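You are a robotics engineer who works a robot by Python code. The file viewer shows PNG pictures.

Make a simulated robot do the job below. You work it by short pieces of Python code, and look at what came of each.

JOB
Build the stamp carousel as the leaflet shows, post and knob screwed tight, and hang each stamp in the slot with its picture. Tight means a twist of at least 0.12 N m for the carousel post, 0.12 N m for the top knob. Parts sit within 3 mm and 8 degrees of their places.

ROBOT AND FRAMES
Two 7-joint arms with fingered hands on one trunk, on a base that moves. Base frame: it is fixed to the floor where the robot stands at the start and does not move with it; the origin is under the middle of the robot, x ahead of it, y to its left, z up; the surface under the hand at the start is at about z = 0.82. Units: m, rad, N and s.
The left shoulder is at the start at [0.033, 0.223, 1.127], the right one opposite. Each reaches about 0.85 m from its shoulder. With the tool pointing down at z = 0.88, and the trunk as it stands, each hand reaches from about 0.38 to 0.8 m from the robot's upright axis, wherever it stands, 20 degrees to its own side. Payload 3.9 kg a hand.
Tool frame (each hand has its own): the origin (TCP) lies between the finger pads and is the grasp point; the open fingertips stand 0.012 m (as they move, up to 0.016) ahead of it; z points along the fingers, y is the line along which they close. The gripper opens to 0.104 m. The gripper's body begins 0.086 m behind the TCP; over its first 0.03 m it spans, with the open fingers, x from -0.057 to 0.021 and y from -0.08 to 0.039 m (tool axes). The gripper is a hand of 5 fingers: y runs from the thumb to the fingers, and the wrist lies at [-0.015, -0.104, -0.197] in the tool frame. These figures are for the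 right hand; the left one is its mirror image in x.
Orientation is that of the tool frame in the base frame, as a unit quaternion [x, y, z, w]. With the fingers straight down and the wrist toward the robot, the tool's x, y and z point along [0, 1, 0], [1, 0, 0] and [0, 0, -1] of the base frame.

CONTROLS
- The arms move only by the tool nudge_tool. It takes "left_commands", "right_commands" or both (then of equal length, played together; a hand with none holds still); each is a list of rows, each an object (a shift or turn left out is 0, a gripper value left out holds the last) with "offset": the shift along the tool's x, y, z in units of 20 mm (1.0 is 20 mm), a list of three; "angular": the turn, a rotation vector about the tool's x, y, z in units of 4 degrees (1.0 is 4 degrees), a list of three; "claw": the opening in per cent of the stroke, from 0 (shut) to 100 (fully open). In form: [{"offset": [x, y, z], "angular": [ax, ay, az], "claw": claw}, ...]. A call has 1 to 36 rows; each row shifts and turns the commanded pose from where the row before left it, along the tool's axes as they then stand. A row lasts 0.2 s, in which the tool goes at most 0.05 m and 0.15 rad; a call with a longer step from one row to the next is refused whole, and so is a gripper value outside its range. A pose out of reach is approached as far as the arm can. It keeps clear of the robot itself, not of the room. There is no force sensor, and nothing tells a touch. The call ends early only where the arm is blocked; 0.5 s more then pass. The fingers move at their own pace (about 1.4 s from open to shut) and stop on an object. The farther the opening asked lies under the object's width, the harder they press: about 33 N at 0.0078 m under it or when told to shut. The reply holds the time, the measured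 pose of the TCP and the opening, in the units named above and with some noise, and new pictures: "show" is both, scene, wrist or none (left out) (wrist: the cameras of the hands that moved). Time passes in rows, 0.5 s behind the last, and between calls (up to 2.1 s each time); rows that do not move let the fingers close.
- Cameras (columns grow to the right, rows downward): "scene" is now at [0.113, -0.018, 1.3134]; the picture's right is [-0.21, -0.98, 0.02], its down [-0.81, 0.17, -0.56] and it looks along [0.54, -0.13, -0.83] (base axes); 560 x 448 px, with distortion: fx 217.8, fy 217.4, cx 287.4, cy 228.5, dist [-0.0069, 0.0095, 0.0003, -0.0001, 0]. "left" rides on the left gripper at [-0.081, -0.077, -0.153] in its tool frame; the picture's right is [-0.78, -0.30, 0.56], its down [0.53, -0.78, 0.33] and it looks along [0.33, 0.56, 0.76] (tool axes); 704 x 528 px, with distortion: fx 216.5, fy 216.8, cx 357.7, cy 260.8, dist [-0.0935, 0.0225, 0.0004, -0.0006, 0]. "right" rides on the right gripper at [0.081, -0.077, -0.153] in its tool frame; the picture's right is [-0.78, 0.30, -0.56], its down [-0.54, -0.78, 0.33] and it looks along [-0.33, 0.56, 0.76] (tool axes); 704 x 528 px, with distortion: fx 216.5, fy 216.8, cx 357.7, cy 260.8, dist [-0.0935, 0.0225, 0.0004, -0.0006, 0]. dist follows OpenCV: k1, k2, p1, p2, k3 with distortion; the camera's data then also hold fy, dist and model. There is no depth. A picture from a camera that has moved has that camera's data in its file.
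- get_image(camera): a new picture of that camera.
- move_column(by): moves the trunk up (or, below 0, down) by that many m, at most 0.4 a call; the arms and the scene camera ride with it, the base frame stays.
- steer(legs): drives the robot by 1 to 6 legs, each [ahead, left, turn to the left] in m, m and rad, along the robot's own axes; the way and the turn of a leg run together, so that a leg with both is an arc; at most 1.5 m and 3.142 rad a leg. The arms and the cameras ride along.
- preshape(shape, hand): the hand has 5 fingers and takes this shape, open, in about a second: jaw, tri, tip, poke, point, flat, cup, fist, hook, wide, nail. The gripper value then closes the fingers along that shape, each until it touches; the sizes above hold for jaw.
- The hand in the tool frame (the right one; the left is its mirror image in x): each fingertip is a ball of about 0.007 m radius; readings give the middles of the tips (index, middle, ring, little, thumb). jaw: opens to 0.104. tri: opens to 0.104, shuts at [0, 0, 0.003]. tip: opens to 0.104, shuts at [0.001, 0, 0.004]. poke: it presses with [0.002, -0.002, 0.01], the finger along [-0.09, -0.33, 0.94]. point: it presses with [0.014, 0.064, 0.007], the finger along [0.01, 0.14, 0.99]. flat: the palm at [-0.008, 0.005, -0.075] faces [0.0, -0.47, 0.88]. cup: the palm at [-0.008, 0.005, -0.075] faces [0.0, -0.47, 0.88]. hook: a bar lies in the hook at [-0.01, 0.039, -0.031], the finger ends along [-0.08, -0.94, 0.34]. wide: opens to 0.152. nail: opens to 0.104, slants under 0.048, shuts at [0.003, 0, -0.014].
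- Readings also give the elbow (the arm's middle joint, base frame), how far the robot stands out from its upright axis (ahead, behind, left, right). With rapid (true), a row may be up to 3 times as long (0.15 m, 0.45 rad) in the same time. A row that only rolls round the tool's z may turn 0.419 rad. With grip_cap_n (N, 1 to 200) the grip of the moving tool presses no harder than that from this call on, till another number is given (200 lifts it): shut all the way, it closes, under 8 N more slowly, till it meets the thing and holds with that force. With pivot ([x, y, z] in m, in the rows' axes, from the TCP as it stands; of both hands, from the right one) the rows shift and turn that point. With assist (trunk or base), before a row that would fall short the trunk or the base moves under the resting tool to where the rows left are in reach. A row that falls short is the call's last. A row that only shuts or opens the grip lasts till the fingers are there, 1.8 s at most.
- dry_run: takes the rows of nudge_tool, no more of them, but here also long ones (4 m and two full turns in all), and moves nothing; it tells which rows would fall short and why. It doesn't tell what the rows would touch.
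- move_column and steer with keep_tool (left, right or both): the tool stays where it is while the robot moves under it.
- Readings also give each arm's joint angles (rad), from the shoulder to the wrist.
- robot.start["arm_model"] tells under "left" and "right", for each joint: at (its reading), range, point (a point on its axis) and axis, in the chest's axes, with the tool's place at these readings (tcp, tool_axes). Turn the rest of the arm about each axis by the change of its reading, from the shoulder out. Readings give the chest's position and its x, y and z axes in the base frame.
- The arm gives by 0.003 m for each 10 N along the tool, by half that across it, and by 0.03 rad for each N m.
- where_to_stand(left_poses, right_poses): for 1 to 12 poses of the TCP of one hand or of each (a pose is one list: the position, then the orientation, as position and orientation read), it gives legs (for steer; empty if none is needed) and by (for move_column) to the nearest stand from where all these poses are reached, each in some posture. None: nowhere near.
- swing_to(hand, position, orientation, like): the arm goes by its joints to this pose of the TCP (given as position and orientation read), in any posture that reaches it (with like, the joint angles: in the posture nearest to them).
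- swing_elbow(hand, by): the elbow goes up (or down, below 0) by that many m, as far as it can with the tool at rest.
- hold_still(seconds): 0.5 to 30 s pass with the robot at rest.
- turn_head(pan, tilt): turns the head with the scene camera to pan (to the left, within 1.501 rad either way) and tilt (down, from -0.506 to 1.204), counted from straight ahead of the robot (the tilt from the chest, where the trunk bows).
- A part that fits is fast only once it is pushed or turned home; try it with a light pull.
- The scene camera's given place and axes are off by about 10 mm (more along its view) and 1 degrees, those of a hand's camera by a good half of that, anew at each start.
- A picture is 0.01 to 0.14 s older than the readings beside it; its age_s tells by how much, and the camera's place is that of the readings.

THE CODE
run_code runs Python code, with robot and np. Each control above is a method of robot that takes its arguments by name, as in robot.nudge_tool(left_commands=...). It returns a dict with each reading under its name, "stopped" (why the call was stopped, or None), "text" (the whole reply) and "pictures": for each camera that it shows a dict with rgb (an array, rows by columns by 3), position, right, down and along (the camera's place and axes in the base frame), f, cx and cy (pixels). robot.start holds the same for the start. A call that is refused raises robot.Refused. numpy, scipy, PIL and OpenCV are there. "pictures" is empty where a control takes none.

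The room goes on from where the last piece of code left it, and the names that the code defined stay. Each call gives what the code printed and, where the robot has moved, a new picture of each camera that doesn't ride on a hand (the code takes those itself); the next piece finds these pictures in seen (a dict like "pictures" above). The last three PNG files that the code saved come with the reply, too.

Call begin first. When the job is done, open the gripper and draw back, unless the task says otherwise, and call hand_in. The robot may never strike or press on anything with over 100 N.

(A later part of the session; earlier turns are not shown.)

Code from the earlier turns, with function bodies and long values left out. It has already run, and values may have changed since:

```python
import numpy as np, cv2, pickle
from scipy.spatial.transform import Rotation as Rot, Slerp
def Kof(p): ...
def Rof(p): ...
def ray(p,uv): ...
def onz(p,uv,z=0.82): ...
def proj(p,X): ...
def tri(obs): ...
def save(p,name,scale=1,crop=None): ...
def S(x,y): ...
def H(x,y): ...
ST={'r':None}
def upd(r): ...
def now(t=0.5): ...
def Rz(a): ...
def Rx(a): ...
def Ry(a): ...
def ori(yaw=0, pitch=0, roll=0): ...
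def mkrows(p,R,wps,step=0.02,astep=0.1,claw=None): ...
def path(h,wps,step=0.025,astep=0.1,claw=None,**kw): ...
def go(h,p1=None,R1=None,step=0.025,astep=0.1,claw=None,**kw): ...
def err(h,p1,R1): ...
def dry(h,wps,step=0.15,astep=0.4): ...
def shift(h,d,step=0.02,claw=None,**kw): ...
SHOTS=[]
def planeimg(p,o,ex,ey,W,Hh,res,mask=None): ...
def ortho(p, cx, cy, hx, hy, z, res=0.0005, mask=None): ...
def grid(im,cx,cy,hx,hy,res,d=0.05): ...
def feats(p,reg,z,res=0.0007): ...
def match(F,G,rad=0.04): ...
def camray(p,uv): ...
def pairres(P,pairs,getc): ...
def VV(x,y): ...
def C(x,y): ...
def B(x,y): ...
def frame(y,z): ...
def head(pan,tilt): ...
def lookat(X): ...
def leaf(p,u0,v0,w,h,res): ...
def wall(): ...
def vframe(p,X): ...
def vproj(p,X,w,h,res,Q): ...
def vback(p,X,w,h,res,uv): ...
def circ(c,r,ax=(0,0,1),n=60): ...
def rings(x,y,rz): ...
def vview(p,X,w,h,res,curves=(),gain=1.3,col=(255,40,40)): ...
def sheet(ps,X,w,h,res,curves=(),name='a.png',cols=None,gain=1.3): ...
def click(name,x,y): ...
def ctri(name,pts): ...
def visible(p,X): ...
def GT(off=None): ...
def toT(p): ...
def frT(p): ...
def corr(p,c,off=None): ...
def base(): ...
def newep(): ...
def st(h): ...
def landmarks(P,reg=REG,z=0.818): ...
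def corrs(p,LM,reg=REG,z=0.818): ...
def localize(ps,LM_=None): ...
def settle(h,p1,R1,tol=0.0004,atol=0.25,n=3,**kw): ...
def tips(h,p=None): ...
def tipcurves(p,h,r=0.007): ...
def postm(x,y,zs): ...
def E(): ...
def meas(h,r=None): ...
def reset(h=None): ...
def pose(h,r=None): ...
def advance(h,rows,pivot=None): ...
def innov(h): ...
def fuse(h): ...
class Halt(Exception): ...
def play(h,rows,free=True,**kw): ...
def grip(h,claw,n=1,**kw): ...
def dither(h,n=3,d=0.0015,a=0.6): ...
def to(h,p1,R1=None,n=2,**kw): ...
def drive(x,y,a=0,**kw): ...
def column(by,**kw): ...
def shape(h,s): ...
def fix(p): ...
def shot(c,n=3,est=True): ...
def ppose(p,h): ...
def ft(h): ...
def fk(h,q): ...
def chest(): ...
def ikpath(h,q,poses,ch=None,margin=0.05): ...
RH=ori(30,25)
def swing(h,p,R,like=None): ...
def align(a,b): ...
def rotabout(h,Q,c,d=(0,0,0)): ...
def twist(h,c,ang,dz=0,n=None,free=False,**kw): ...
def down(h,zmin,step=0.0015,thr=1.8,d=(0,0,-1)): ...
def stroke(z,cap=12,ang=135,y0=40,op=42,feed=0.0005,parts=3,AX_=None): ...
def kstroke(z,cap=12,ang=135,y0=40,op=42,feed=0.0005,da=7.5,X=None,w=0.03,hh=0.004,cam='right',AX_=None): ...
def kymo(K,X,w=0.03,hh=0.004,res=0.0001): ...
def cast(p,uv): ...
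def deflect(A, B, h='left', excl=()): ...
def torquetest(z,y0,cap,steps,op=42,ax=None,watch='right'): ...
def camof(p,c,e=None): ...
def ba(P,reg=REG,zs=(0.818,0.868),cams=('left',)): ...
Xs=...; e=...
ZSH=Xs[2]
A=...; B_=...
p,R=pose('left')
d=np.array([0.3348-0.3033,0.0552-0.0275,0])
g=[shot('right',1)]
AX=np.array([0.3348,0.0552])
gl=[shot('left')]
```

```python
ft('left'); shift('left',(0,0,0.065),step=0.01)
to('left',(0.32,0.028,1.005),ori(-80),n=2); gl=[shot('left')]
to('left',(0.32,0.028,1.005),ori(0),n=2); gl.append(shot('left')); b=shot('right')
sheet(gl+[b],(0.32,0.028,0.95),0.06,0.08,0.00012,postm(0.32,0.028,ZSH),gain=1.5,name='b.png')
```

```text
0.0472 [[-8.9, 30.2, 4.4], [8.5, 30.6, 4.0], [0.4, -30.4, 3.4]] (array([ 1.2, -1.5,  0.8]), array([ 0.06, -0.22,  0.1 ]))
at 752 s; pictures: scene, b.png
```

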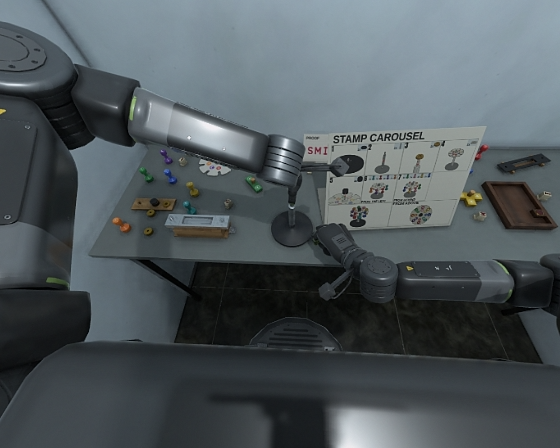

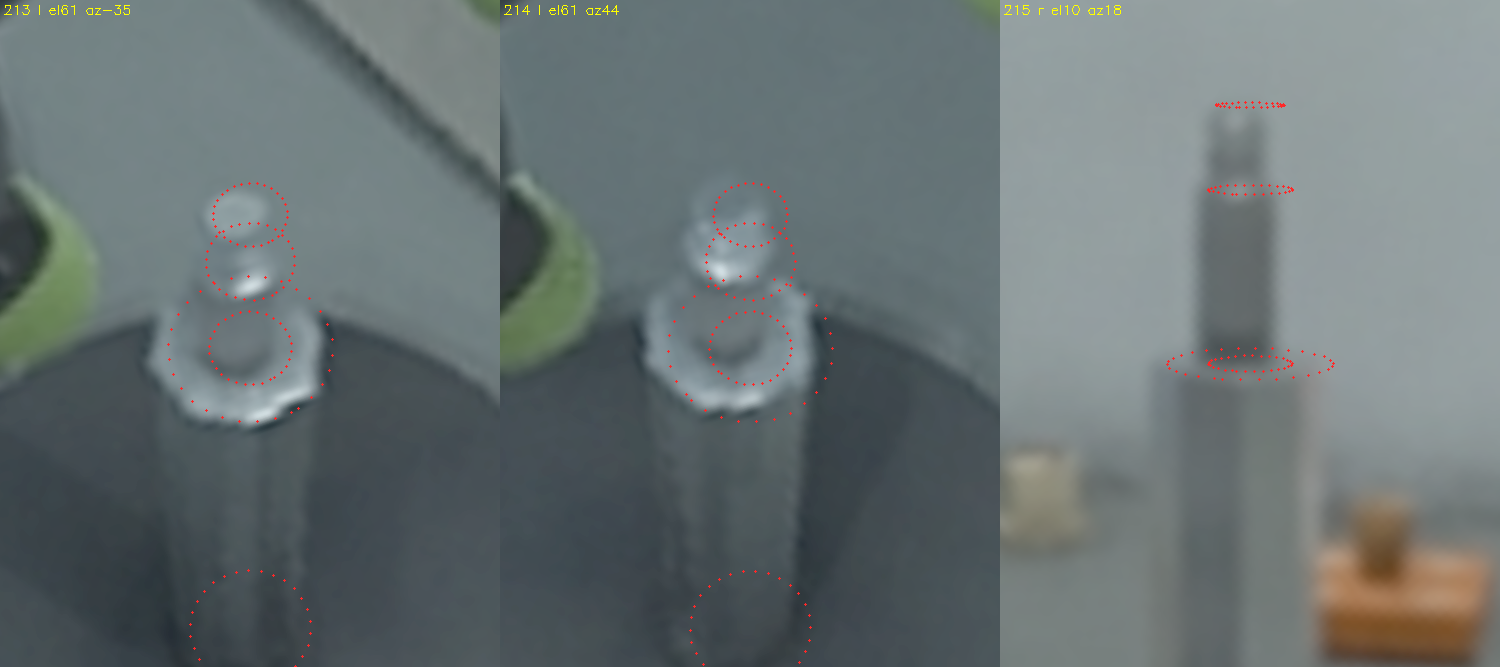

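```python
Xs,e=ctri('b.png',[(238,347),(729,335)]); print(Xs,e); AX=Xs[:2].copy()
go('left',(0.36,0.16,1.04),ori(-60))
u=np.array([0.7071,0.7071]); c=AX-0.062*u
go('right',np.r_[c,0.885],RH); to('right',np.r_[c,0.852],RH,n=2,step=0.01)
down('right',0.834,thr=1.6)
g=[shot('left',2)]
shift('right',np.r_[u*0.031,0],step=0.003,free=False); ft('right'); g.append(shot('left',2))
shift('right',np.r_[-u*0.006,0.03],step=0.01)
go('right',(0.24,-0.10,0.93),RH); go('right',(0.24,-0.17,0.97),ori(45,25)); st('right')
AXg=AX+0.028*u
to('left',np.r_[AXg,1.01],ori(-80),n=2); gl=[shot('left')]
to('left',np.r_[AXg,1.01],ori(0),n=2); gl.append(shot('left')); b=shot('right')
sheet(gl+[b],np.r_[AXg,0.95],0.06,0.08,0.00012,postm(*AXg,ZSH),gain=1.5,name='b.png')
```

```text
[0.319  0.03   0.9493] [0.56, 0.57]
0.8505 [ 0.1 -0.2 -1.4] | 0.849 [-0.7 -0.6 -0.7] | 0.8475 [-0.4 -0.2 -1.5] | 0.846 [ 0.  -0.6 -0.4] | 0.8445 [-0.8  1.  -0.4] | 0.843 [-1.6 -0.4 -0.6] | 0.8415 [ 0.4 -0.2 -1. ] | 0.84 [ 0.3 -0.4  0.5] | 0.8385 [ 0.4 -0.3  2. ] | 0.837 [ 0.3 -0.3  3.4] | contact
0.0 [[5.5, -1.0, 1.7], [-10.5, 8.0, 5.3], [-3.2, 3.7, 0.4]] (array([-2.1, -2.2,  6. ]), array([ 0.09, -0.26,  0.25]))
right p [ 0.2399 -0.1704  0.97  ] y [0.6403 0.6404 0.4241] z [ 0.2987  0.301  -0.9056] w 0.0 
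  q [1.229, 1.367, -1.792, 2.311, 0.117, -0.267, 1.11] elbow [-0.0379 -0.5411  1.2173]
at 786 s; pictures: scene, b.png
```

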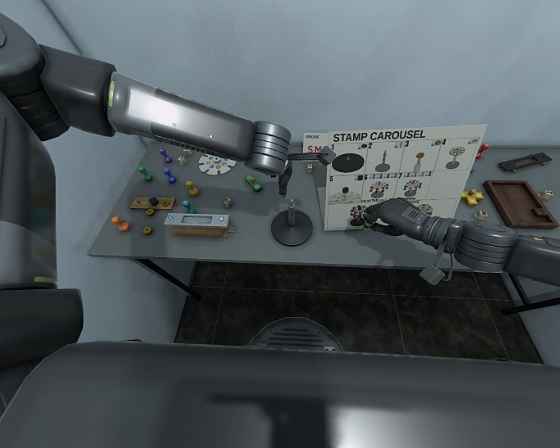

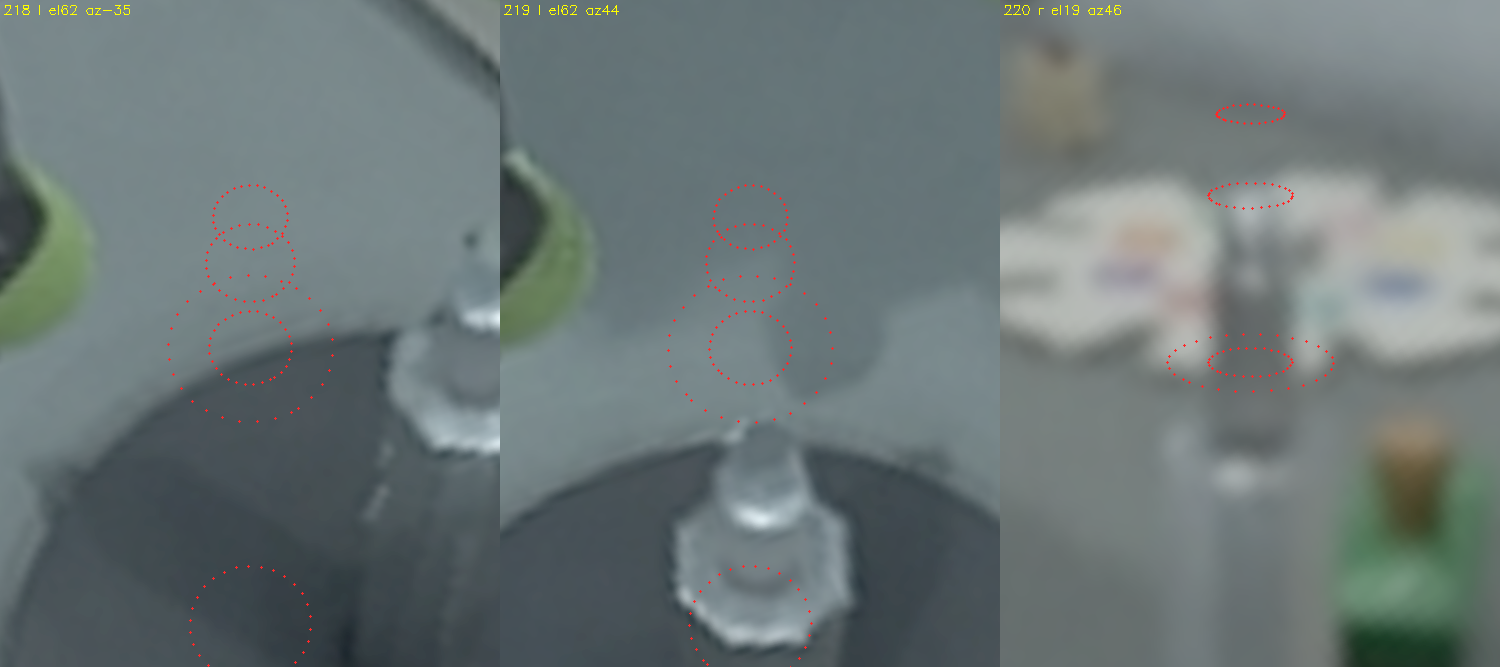

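```python
Xs,e=ctri('b.png',[(478,378),(762,565),(1251,445)]); print(Xs,e); AX=np.array([0.319,0.030])
def side(az): return frame(Rz(az)@[0,1,0],Rz(az)@[1,0,0])
def sp(az,back,z): return (np.r_[AX,z]-back*side(az)[:,2],side(az))
wp=[((0.33,0.14,1.05),ori(-20)),sp(-45,0.08,1.05),sp(-45,0.07,0.928),sp(-45,0,0.928),sp(-25,0,0.928),sp(-65,0,0.928)]
print(dry('left',wp,step=0.06,astep=0.15))
from scipy.spatial.transform import Slerp
def dense(h,wps,n=6):
    p,R=pose(h); out=[]
    for p1,R1 in wps:
        sl=Slerp([0,1],Rot.from_matrix([R,R1]))
        out+=[(p+(np.array(p1)-p)*t,sl(t).as_matrix()) for t in np.linspace(0,1,n+1)[1:]]; p,R=np.array(p1),R1
    return out
for ok,q,pts in ikpath('left',ST['r']['left_joint angles'],dense('left',wp))[2::3]: print(ok,q.round(2),'elbow',pts[3],'wrist',pts[5])
```

```text
[0.3196 0.0294 0.9464] [0.37, 0.39, 0.18]
left hand would fall short: row 20 (row 20: the arm would meet the robot's body; short by 0.02 m and 0.0 rad; another posture of the arm reaches the last pose; with assist the robot looks for a place from which the rows are in reach)
left fingertips at the last pose, as now bent (base frame): [[0.341, -0.077, 0.937], [0.342, -0.076, 0.92], [0.298, -0.021, 0.903], [0.297, -0.014, 0.891], [0.28, -0.081, 0.928]]
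True [ 1.84  0.64 -1.96  2.03  0.99 -1.08  1.42] elbow [0.1453 0.4042 1.3146] wrist [0.2342 0.1279 1.2273]
True [ 1.82  0.85 -1.88  2.07  1.1  -0.99  1.04] elbow [0.1034 0.4567 1.3001] wrist [0.2371 0.1899 1.2473]
True [ 1.09  1.13 -1.45  2.38  0.13 -0.84  2.13] elbow [0.0194 0.51   1.1801] wrist [0.1348 0.2314 1.1503]
True [-0.24  0.39 -0.54  2.35 -0.85 -0.65  2.53] elbow [-0.1761  0.3355  0.9477] wrist [0.0491 0.1524 1.0349]
True [-0.4   0.12 -0.34  2.16 -0.93 -0.27  2.46] elbow [-0.2303  0.2528  0.9428] wrist [0.0526 0.1488 0.9739]
True [-0.45 -0.13 -0.16  1.95 -0.91  0.07  2.3 ] elbow [-0.2431  0.1762  0.9493] wrist [0.0562 0.1452 0.9129]
True [-0.37 -0.17 -0.19  1.88 -0.8   0.04  2.14] elbow [-0.218   0.1603  0.9428] wrist [0.0809 0.1205 0.9129]
True [-0.3  -0.24 -0.2   1.8  -0.74  0.03  2.03] elbow [-0.193   0.1392  0.9406] wrist [0.1057 0.0957 0.9129]
False [-0.35 -0.35 -0.13  1.77 -0.04  0.13  1.14] elbow [-0.205   0.1054  0.9548] wrist [0.0922 0.0848 0.8989]
True [-0.23 -0.18 -0.49  1.69  1.3   0.65  0.01] elbow [-0.1749  0.153   0.9336] wrist [0.096  0.0188 0.9129]
True [-0.19  0.07 -0.48  1.8   1.62  0.34 -0.08] elbow [-0.1635  0.2344  0.925 ] wrist [0.1057 0.0957 0.913 ]
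True [-0.08  0.28 -0.47  1.78  1.84  0.   -0.05] elbow [-0.1274  0.304   0.9325] wrist [0.141  0.1647 0.913 ]
at 786 s; pictures: scene
```

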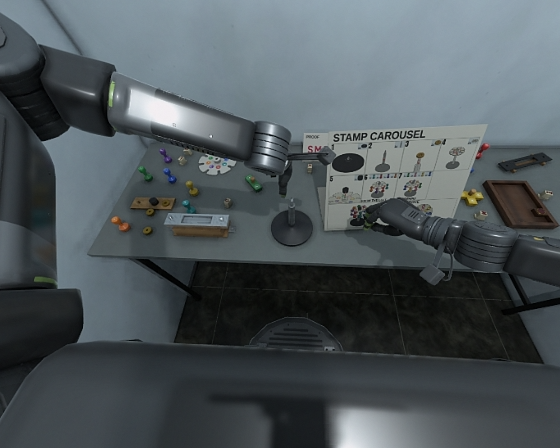

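```python
go('left',(0.36,0.16,1.06),ori(-20))
drive(-0.21,0.03,0)
AX=np.array([0.3193,0.0297])
wp=[((0.33,0.16,1.06),ori(-40)),sp(-55,0.08,1.05),sp(-55,0.07,0.928),sp(-55,0,0.928),sp(-45,0,0.928),sp(-85,0,0.928)]
print(dry('left',wp,step=0.06,astep=0.15))
for ok,q,pts in ikpath('left',ST['r']['left_joint angles'],dense('left',wp))[2::3]: print(ok,q.round(2),'elbow',pts[3],'wrist',pts[5])
st('right')
```

```text
base [-0.2143  0.0327 -0.0935] out [0.555, 0.322, 0.522, 0.609]
every row is in reach
left fingertips at the last pose, as now bent (base frame): [[0.339, -0.088, 0.937], [0.34, -0.089, 0.92], [0.318, -0.022, 0.903], [0.318, -0.015, 0.891], [0.28, -0.072, 0.929]]
True [ 1.85  0.79 -1.92  1.8   1.36 -0.81  0.61] elbow [0.0346 0.4733 1.3109] wrist [0.2197 0.2395 1.2567]
True [ 1.73  0.73 -1.78  1.63  1.54 -0.83  0.25] elbow [0.0524 0.4576 1.2885] wrist [0.2596 0.2386 1.2573]
True [ 1.06  0.97 -1.26  1.94  0.75 -0.44  1.39] elbow [-0.0244  0.5138  1.1589] wrist [0.1724 0.2836 1.1501]
True [ 0.04  0.29 -0.42  2.07 -0.25 -0.45  2.08] elbow [-0.1731  0.3412  0.9366] wrist [0.0747 0.197  1.0349]
True [-0.04  0.2  -0.37  1.9  -0.29 -0.24  2.02] elbow [-0.1975  0.3118  0.9286] wrist [0.0775 0.1929 0.9739]
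True [-0.07  0.11 -0.31  1.7  -0.3  -0.03  1.95] elbow [-0.2071  0.2839  0.9249] wrist [0.0804 0.1888 0.9129]
True [-0.01  0.02 -0.32  1.62 -0.29 -0.03  1.88] elbow [-0.1867  0.2561  0.9239] wrist [0.1005 0.1601 0.9129]
True [ 0.05 -0.06 -0.32  1.52 -0.3  -0.02  1.82] elbow [-0.1666  0.2274  0.9266] wrist [0.1206 0.1315 0.9129]
True [ 0.01 -0.2  -0.22  1.53 -0.35 -0.    1.73] elbow [-0.1814  0.1857  0.9314] wrist [0.1125 0.1137 0.9129]
True [-0.03 -0.34 -0.13  1.52 -0.4   0.04  1.63] elbow [-0.1918  0.1433  0.943 ] wrist [0.1059 0.0954 0.9129]
True [ 0.18  0.17 -0.51  1.49 -0.09  0.01  1.9 ] elbow [-0.1283  0.3012  0.9355] wrist [0.1412 0.1644 0.913 ]
True [ 0.55  0.47 -1.    1.3   0.14  0.3   2.14] elbow [-0.0365  0.3874  1.0018] wrist [0.198  0.2172 0.913 ]
right p [ 0.1544 -0.1418  0.9695] y [0.6475 0.6328 0.4247] z [ 0.3015  0.2991 -0.9053] w 0.0 
  q [1.251, 1.361, -1.824, 2.307, 0.082, -0.267, 1.145] elbow [-0.1242 -0.5065  1.22  ]
at 790 s; pictures: scene
```

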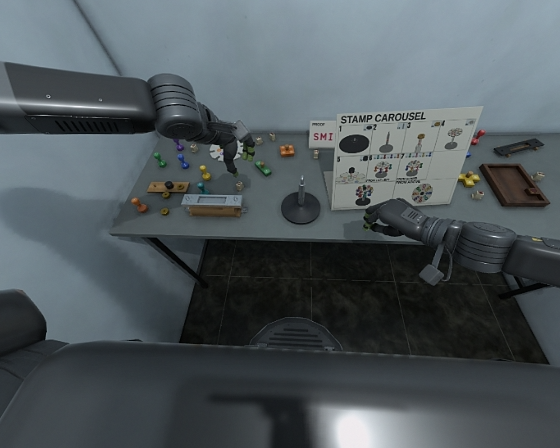

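```python
to('right',(0.25,-0.10,0.90),ori(45,25),n=2)
shape('left','jaw'); grip('left',60)
for w in wp[:3]:
    go('left',*w,step=0.02,astep=0.08); st('left'); print(innov('left'))
to('left',*wp[2],n=3); a=shot('left'); b=shot('right'); lookat(np.r_[AX,0.9])
sheet([a,b],np.r_[AX,0.92],0.16,0.16,0.0002,postm(*AX,ZSH)+tipcurves(a,'left'),gain=1.5,name='b.png')
```

```text
left p [0.3307 0.1599 1.0604] y [ 0.7653 -0.6436 -0.003 ] z [-0.004  -0.0001 -1.    ] w 0.0616 
  q [1.925, 0.682, -2.053, 1.63, 1.695, -0.675, 0.232] elbow [0.0518 0.4464 1.3333]
(array([ 0.5, -0.1,  0.4]), array([-0.  ,  0.18, -0.05]))
left p [0.2734 0.0952 1.0505] y [ 0.816   0.5781 -0.0015] z [ 0.5781 -0.816  -0.002 ] w 0.0616 
  q [0.126, 0.456, -0.578, 2.08, -0.497, -0.538, 2.471] elbow [-0.1466  0.3888  0.9598]
(array([ 0. , -0. ,  0.1]), array([0.01, 0.02, 0.04]))
left p [0.2787 0.0862 0.9276] y [0.8206 0.5716 0.0004] z [ 0.5716 -0.8206  0.0006] w 0.0616 
  q [-0.065, 0.136, -0.339, 1.705, -0.817, -0.044, 2.494] elbow [-0.2036  0.2971  0.9278]
(array([-0.3, -0.6, -0.3]), array([-0.01, -0.04, -0.13]))
at 812 s; pictures: scene, b.png
```

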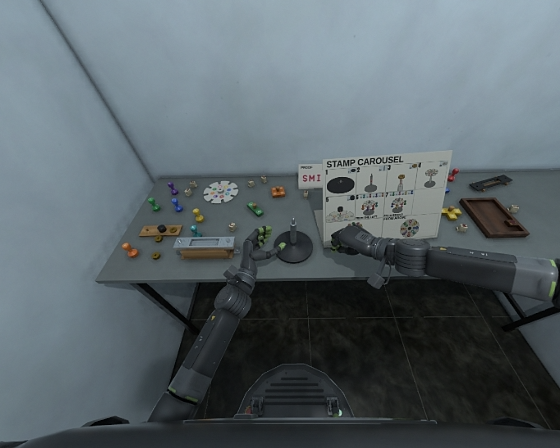

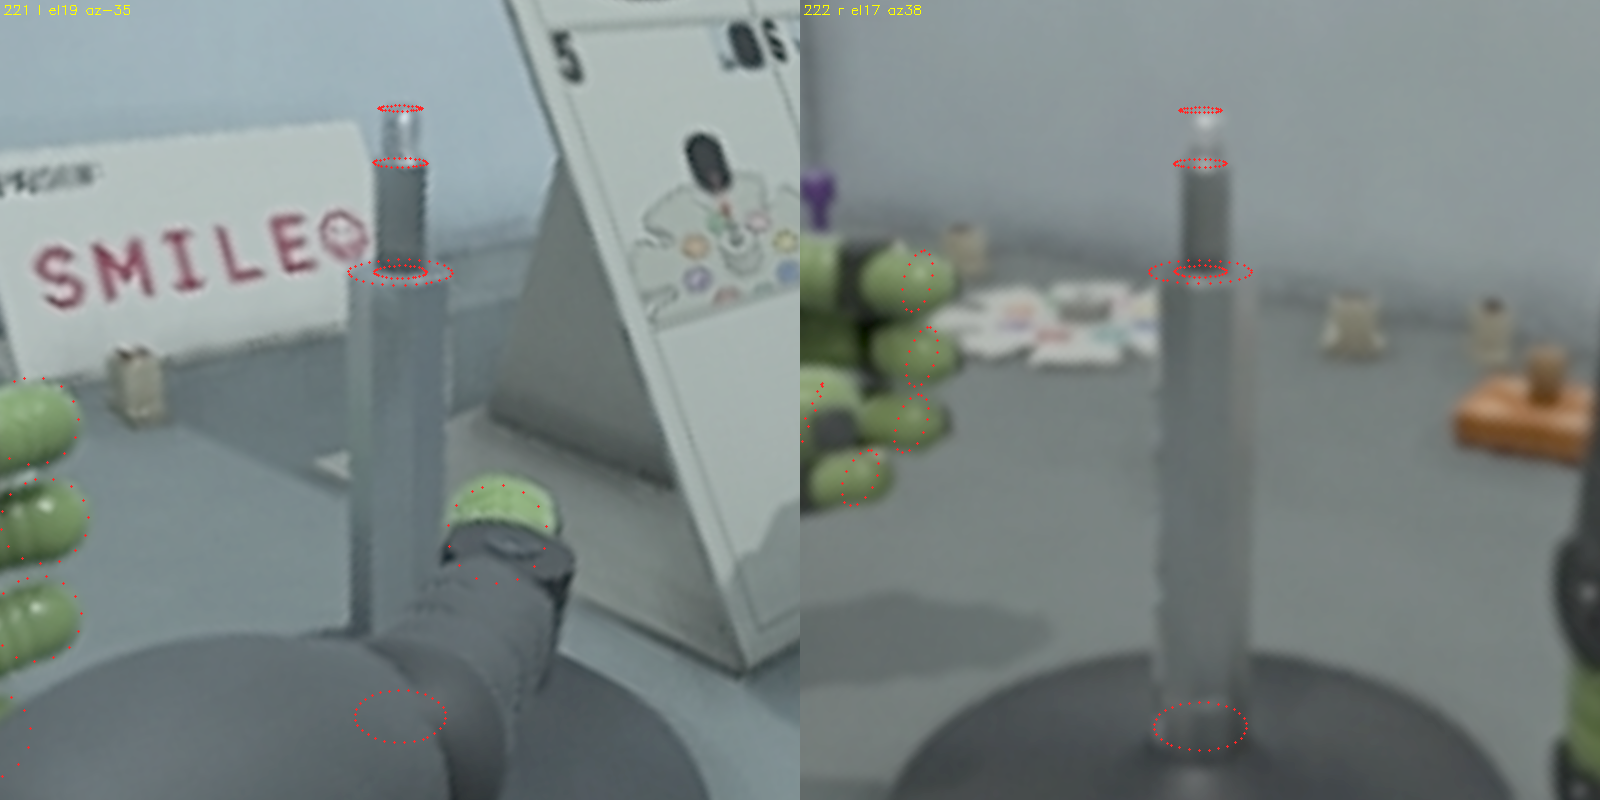

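```python
shape('left','tri'); grip('left',45)
go('left',*sp(-50,0.03,0.926),step=0.015); to('left',*sp(-50,-0.001,0.926),n=2,step=0.01)
a=shot('left'); K=[shot('right',2)]
grip('left',28); grip('left',0,grip_cap_n=25); ft('left'); K.append(shot('right',1)); A=shot('left',1); deflect(A,a,excl=[(AX,0.09)])
for i in range(4):
    twist('left',AX,-5); ft('left'); K.append(shot('right',1))
    if ST['r']['left_gripper_width']<0.006: break
A=shot('left',2); grip('left',45); now(); B_=shot('left',2); K.append(shot('right',2)); deflect(A,B_,excl=[(AX,0.09)])
save(kymo(K,np.r_[AX,0.875],hh=0.01),'a.png',2)
sheet([a,A,K[-2]],np.r_[AX,0.92],0.1,0.1,0.0002,postm(*AX,ZSH),gain=1.5,name='b.png')
```

```text
0.0127 [[-9.3, 12.7, 3.5], [8.8, 12.9, 3.5], [-0.5, -13.7, 2.4]] (array([ 1.2, -0.5, -0.3]), array([-0.19,  0.22,  0.06]))
shift mm [ 0.81 -1.09 -0.34] turn deg [-0.019  0.032 -0.04 ] Nm about z -0.023 n 283 med 0.066
0.0119 [[-9.3, 12.7, 3.5], [9.0, 13.4, 3.2], [0.2, -14.7, 1.7]] (array([ 1.4, -0.9, -0. ]), array([-0.13,  0.13,  0.31]))
0.0119 [[-9.1, 11.9, 3.8], [9.0, 13.4, 3.2], [0.1, -13.9, 2.4]] (array([ 2.2, -1.8, -0.2]), array([0.1 , 0.05, 0.18]))
0.0118 [[-9.1, 11.9, 3.8], [9.4, 12.1, 2.3], [0.1, -13.9, 2.4]] (array([ 2.6, -3.9,  0.7]), array([0.18, 0.01, 0.18]))
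0.0121 [[-8.3, 11.3, 3.5], [8.3, 10.9, 3.0], [0.3, -12.5, 0.5]] (array([ 0.4, -4.3,  0.6]), array([ 0.11,  0.04, -0.27]))
shift mm [ 0.32 -5.51  0.56] turn deg [-0.038  0.002 -0.084] Nm about z -0.049 n 214 med 0.201
at 830 s; pictures: scene, a.png, b.png
```

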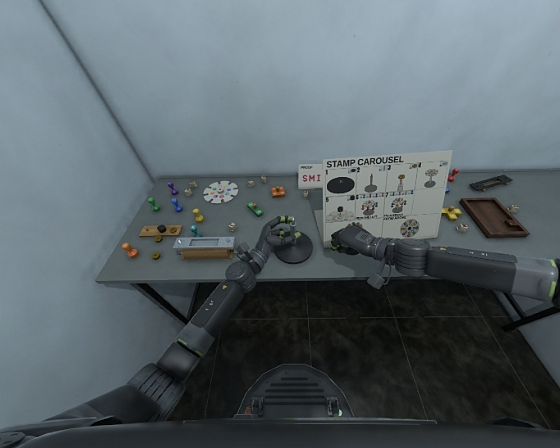

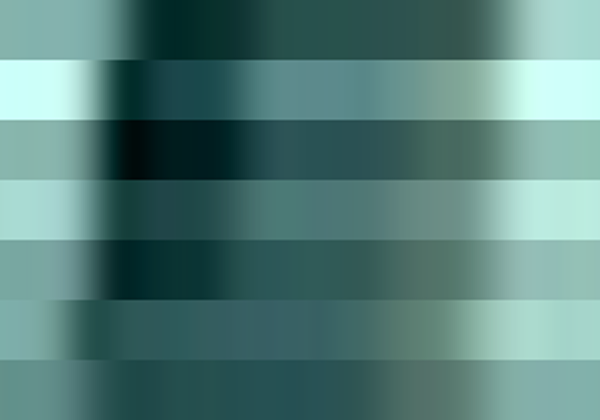

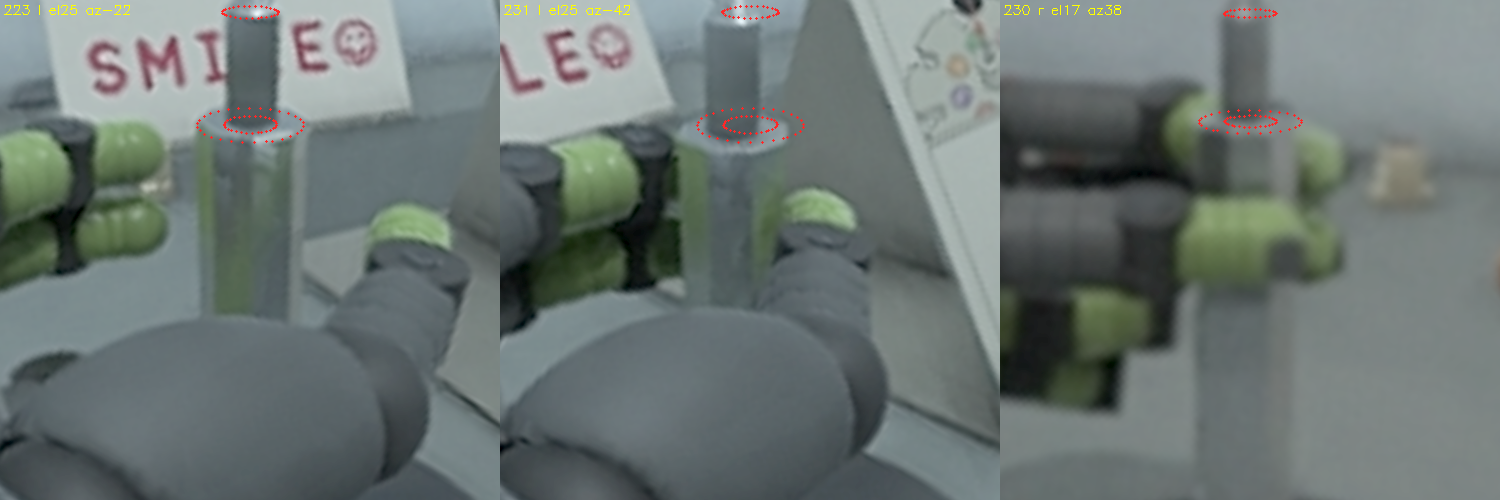

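```python
p,R=pose('left'); go('left',p-0.07*R[:,2],R,step=0.015); go('left',*sp(-60,0.08,1.05),step=0.02,astep=0.08); go('left',(0.33,0.16,1.06),ori(-40),step=0.02,astep=0.08)
AXg=np.array([0.319,0.030])+0.028*u
to('left',np.r_[AXg,1.01],ori(0),n=2); T2=[shot('left',6)]
to('left',np.r_[AXg,1.01],ori(-80),n=2); T2.append(shot('left',6))
def top(p,c,z,hw,res,lo=None):
    im=ortho(p,c[0],c[1],hw,hw,z,res)[0].astype(float); lo,hi=np.percentile(im,[1,99]); return np.clip((im-lo)/(hi-lo)*255,0,255).astype(np.uint8)
ps=[SHOTS[219],T2[0],SHOTS[218],T2[1]]
save(np.hstack([top(p,AX,ZSH,0.018,0.00009) for p in ps]),'a.png')
def basetex(p,c,res=0.0003):
    n=int(0.15/res); yy,xx=np.meshgrid(np.linspace(0.075,-0.075,n),np.linspace(0.075,-0.075,n)); r=np.hypot(xx,yy)
    X=np.stack([c[0]+xx,c[1]+yy,np.interp(r,[0.012,0.072],[0.8415,0.823])],-1); uv=proj(p,X.reshape(-1,3)).reshape(n,n,2).astype(np.float32)
    g=cv2.remap(p['rgb'].astype(np.float32).mean(2),uv[...,0],uv[...,1],cv2.INTER_CUBIC); g=np.log(g+5)
    g=cv2.GaussianBlur(g,(0,0),3)-cv2.GaussianBlur(g,(0,0),14); return np.clip(128+g*2500,0,255).astype(np.uint8)
save(np.vstack([np.hstack([basetex(p,AX) for p in ps[i:i+2]]) for i in (0,2)]),'b.png')
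```

```text
at 852 s; pictures: scene, a.png, b.png
```

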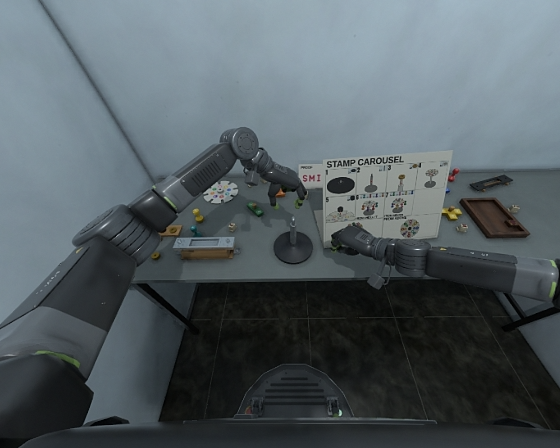

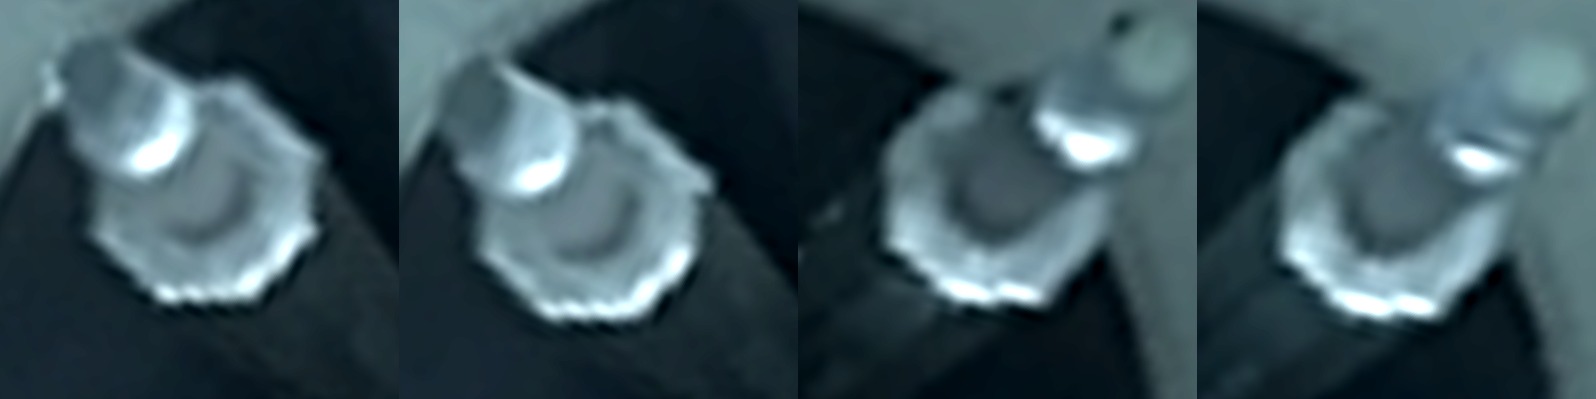

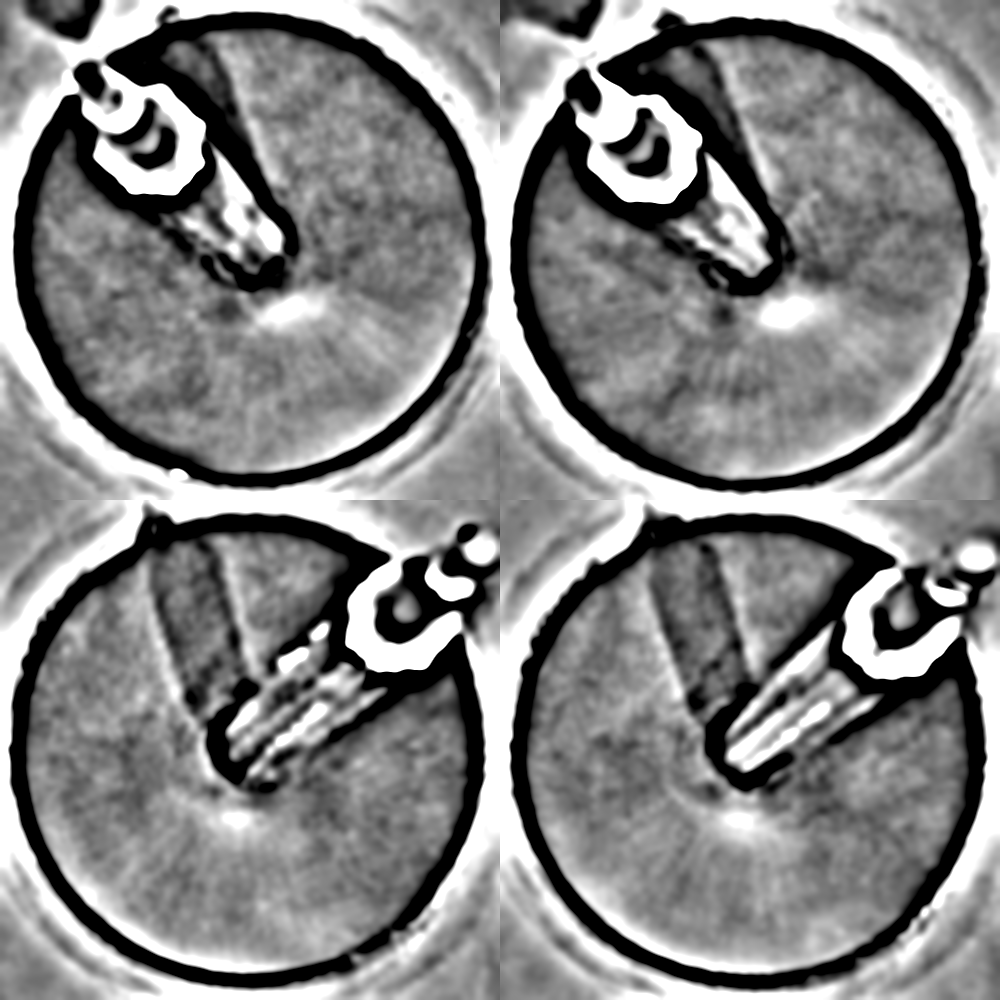

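```python
AX=np.array([0.3180,0.0305])
to('left',np.r_[AX,1.0],ori(-10),n=1,claw=45); a=shot('left')
to('left',np.r_[AX,0.934],ori(-10),n=2,step=0.012); b=shot('left')
sheet([a,b],np.r_[AX,0.95],0.04,0.06,0.00008,postm(*AX,ZSH),gain=1.5,name='b.png')
```

```text
at 862 s; pictures: scene, b.png
```

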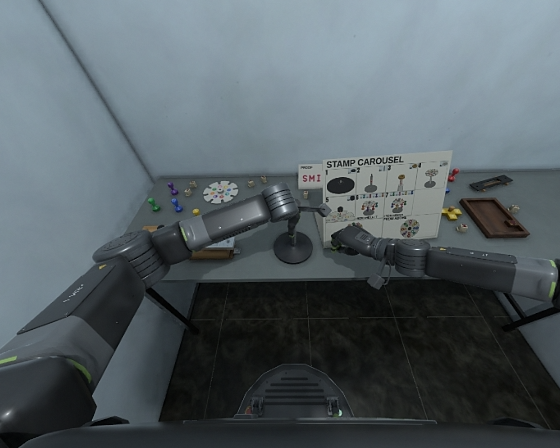

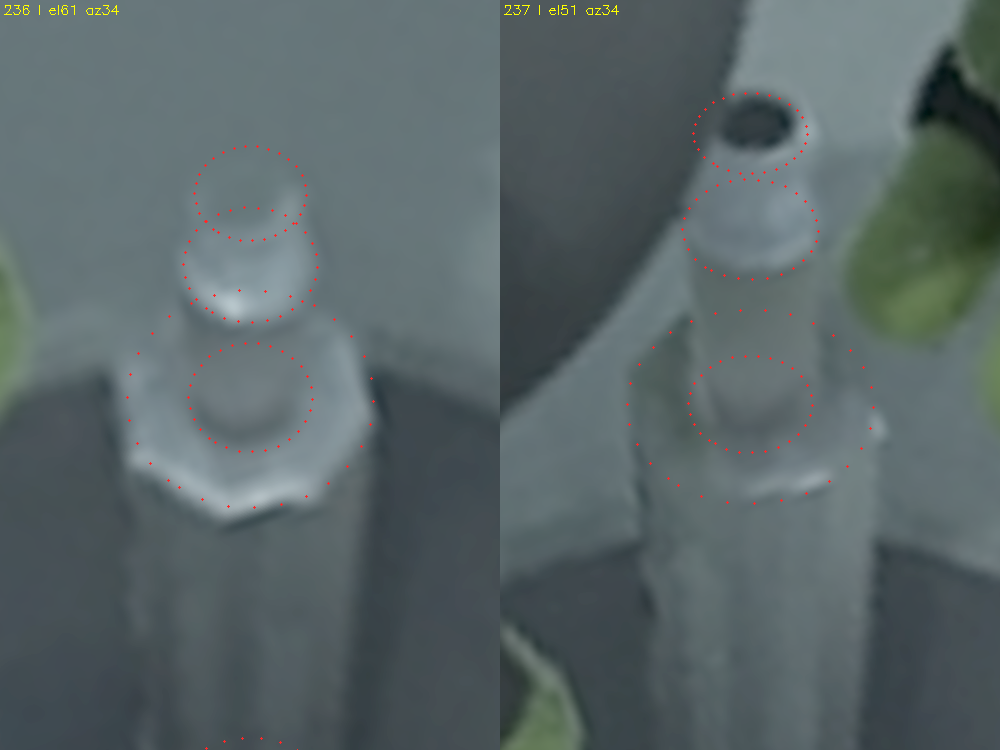

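```python
def trows(h,c,ang,n,dz=0):
    p,R=pose(h); c=np.array([c[0],c[1],0.])
    return mkrows(p,R,[(c+Rz(ang*i/n)@(p-c)+np.array([0,0,dz*i/n]),Rz(ang*i/n)@R) for i in range(1,n+1)],astep=0.15)
def yawof(h): R=pose(h)[1]; return np.degrees(np.arctan2(R[1,1],R[0,1]))
def quick(cap,z,y0=10,ang=50,n=7,pre=27,op=45,yref=-10):
    twist('left',AX,y0-yawof('left'),free=True); to('left',np.r_[AX,z],ori(y0),n=1)
    grip('left',pre,grip_cap_n=cap)
    play('left',[{'claw':0.}]+trows('left',AX,-ang,n),free=False); ft('left'); A=shot('left',1)
    grip('left',op); B_=shot('left',1); deflect(A,B_,excl=[(AX,0.09)])
    twist('left',AX,yref-yawof('left'),free=True); to('left',np.r_[AX,z],ori(yref),n=1)
    return shot('left'),shot('right')
Q=[(b,shot('right'))]
for cap in (15,18): Q.append(quick(cap,0.934))
sheet([q[0] for q in Q],np.r_[AX,0.94],0.035,0.06,0.00008,postm(*AX,ZSH),gain=1.5,name='b.png')
save(np.hstack([kymo([q[0] for q in Q],np.r_[AX,0.915],hh=0.008),kymo([q[1] for q in Q],np.r_[AX,0.885],hh=0.02)]),'a.png',2.5)
```

```text
0.013 [[-8.5, 9.6, 2.5], [9.1, 13.1, 3.8], [-4.7, -13.8, 1.9]] (array([-0.8, -2.2,  1.1]), array([ 0.2 , -0.28, -0.26]))
shift mm [-1.27 -2.58 -0.01] turn deg [-0.067 -0.068 -0.18 ] Nm about z -0.104 n 247 med 0.073
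0.013 [[-9.5, 13.6, 3.7], [8.5, 9.4, 3.1], [-8.3, -13.4, 2.6]] (array([-0.1,  2.2, -0.3]), array([ 0.13, -0.19,  0.36]))
shift mm [ 1.65  1.98 -1.07] turn deg [ 0.161 -0.225  0.273] Nm about z 0.159 n 248 med 0.06
at 889 s; pictures: scene, b.png, a.png
```

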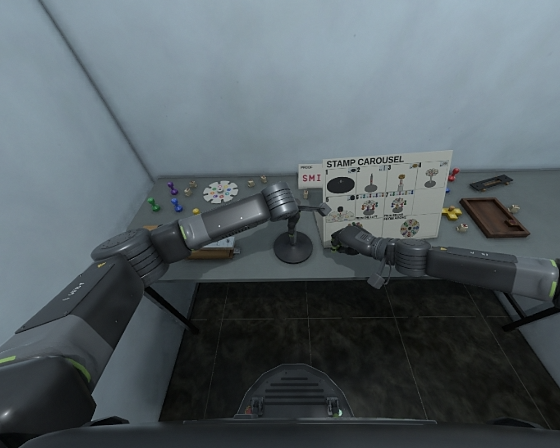

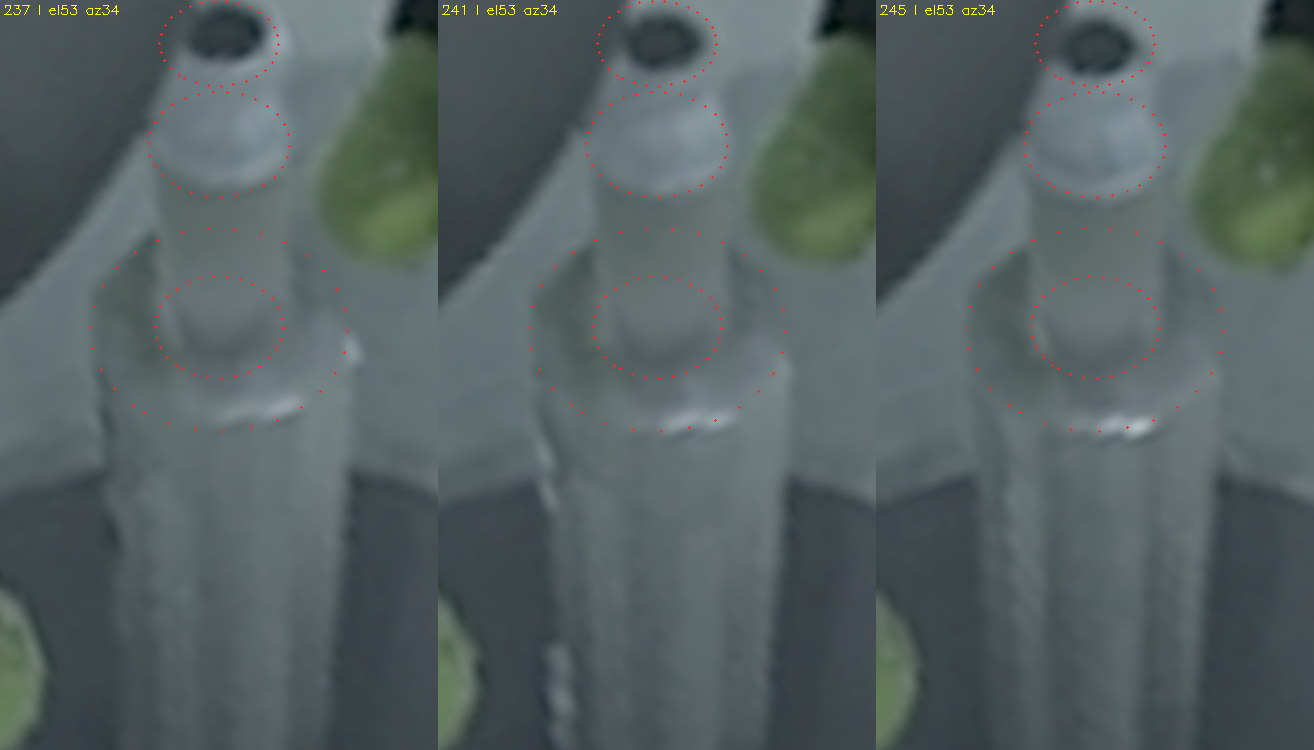

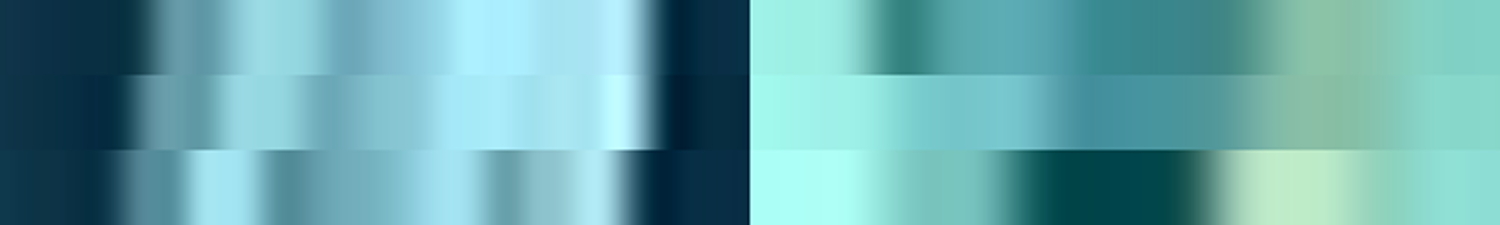

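```python
Q.append(quick(19,0.934,y0=0,ang=42,n=6))
save(np.hstack([kymo([q[0] for q in Q],np.r_[AX,0.915],hh=0.008),kymo([q[1] for q in Q],np.r_[AX,0.885],hh=0.02)]),'a.png',2.5)
shift('left',(0,0,0.07),step=0.012)
to('left',np.r_[AX,1.005],ori(-10),n=2); gl=[shot('left')]
to('left',np.r_[AX,1.005],ori(-90),n=2); gl.append(shot('left')); b=shot('right')
sheet(gl+[b],np.r_[AX,0.955],0.04,0.06,0.00008,postm(*AX,ZSH),gain=1.5,name='b.png')
go('left',(0.36,0.16,1.04),ori(-20))
```

```text
0.012 [[-8.5, 12.6, 4.1], [8.3, 10.6, 3.5], [-7.1, -13.9, 2.7]] (array([ 0.5,  1.9, -0.6]), array([ 0.48, -0.09,  0.22]))
shift mm [0.88 1.36 0.2 ] turn deg [ 0.142 -0.182  0.19 ] Nm about z 0.111 n 248 med 0.049
at 917 s; pictures: scene, a.png, b.png
```

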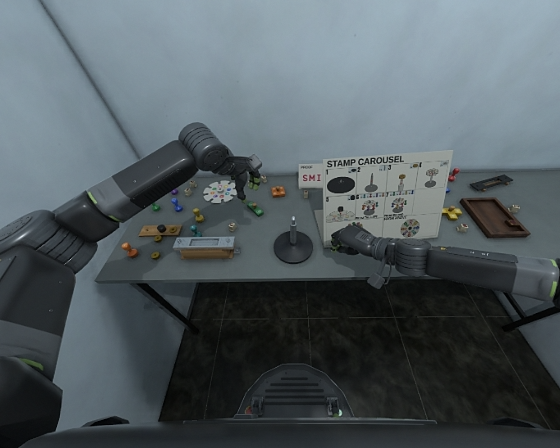

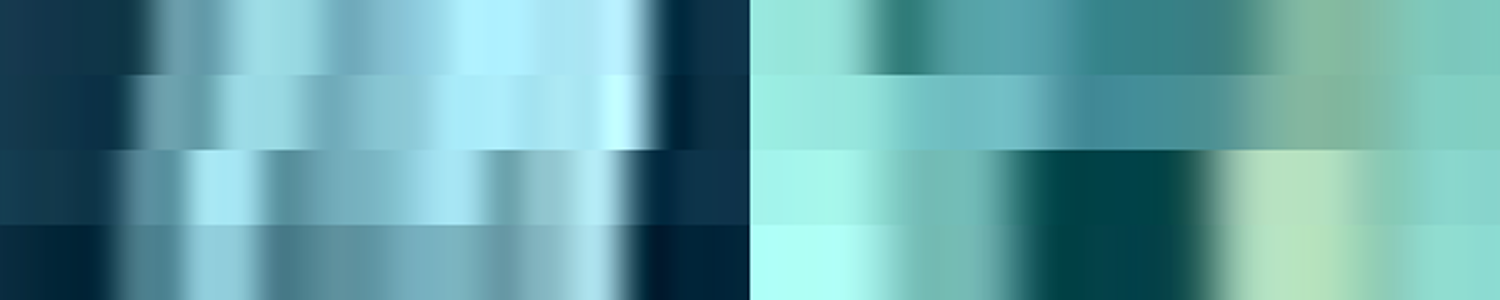

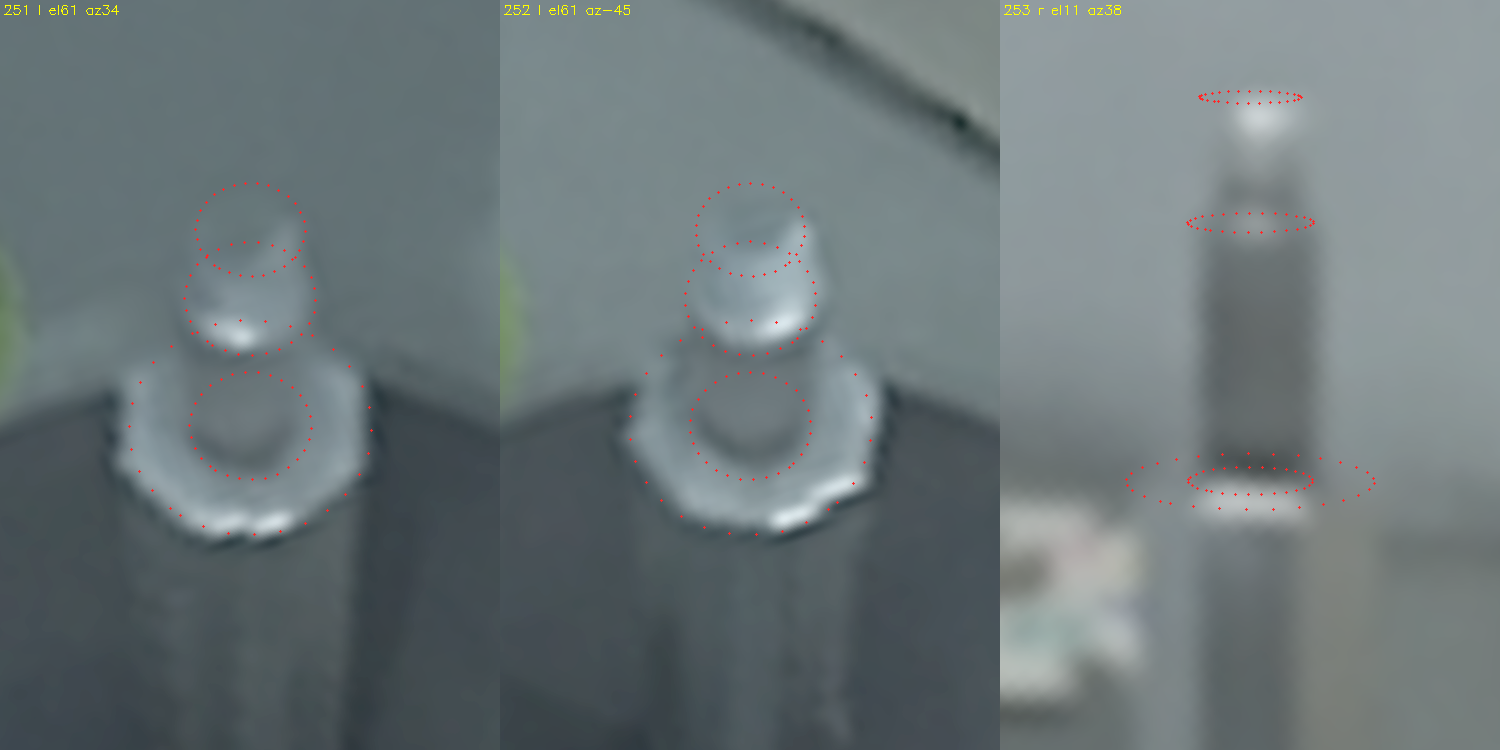

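```python
AX=np.array([0.3176,0.0306])
go('right',(0.19,-0.11,0.92),ori(45,25))
drive(-0.15,0.03,0)
W0=np.array([0.400,0.489])
go('left',(0.40,0.35,1.02),ori(0),claw=45)
to('left',np.r_[W0,0.90],ori(-45),n=2); gl=[shot('left')]; print(wall())
to('left',np.r_[W0,0.875],ori(25),n=2); gl.append(shot('left'))
to('left',np.r_[W0,0.86],ori(0),n=2); gl.append(shot('left')); st('left'); print(wall())
def washm(x,y,z): return rings(x,y,[(0.013,z),(0.00525,z),(0.013,z-0.005)])
sheet(gl,np.r_[W0,0.832],0.05,0.05,0.00009,washm(*W0,0.8325),gain=1.3,name='b.png')
```

```text
base [-0.1504  0.0296  0.0211] out [0.641, 0.322, 0.477, 0.584]
0.636
left p [0.4   0.489 0.86 ] y [ 1. -0.  0.] z [-0. -0. -1.] w 0.0466 
  q [0.942, 1.065, -1.232, 1.241, 1.199, -0.634, 0.258] elbow [0.0118 0.5291 1.1507]
0.599
at 940 s; pictures: scene, b.png
```

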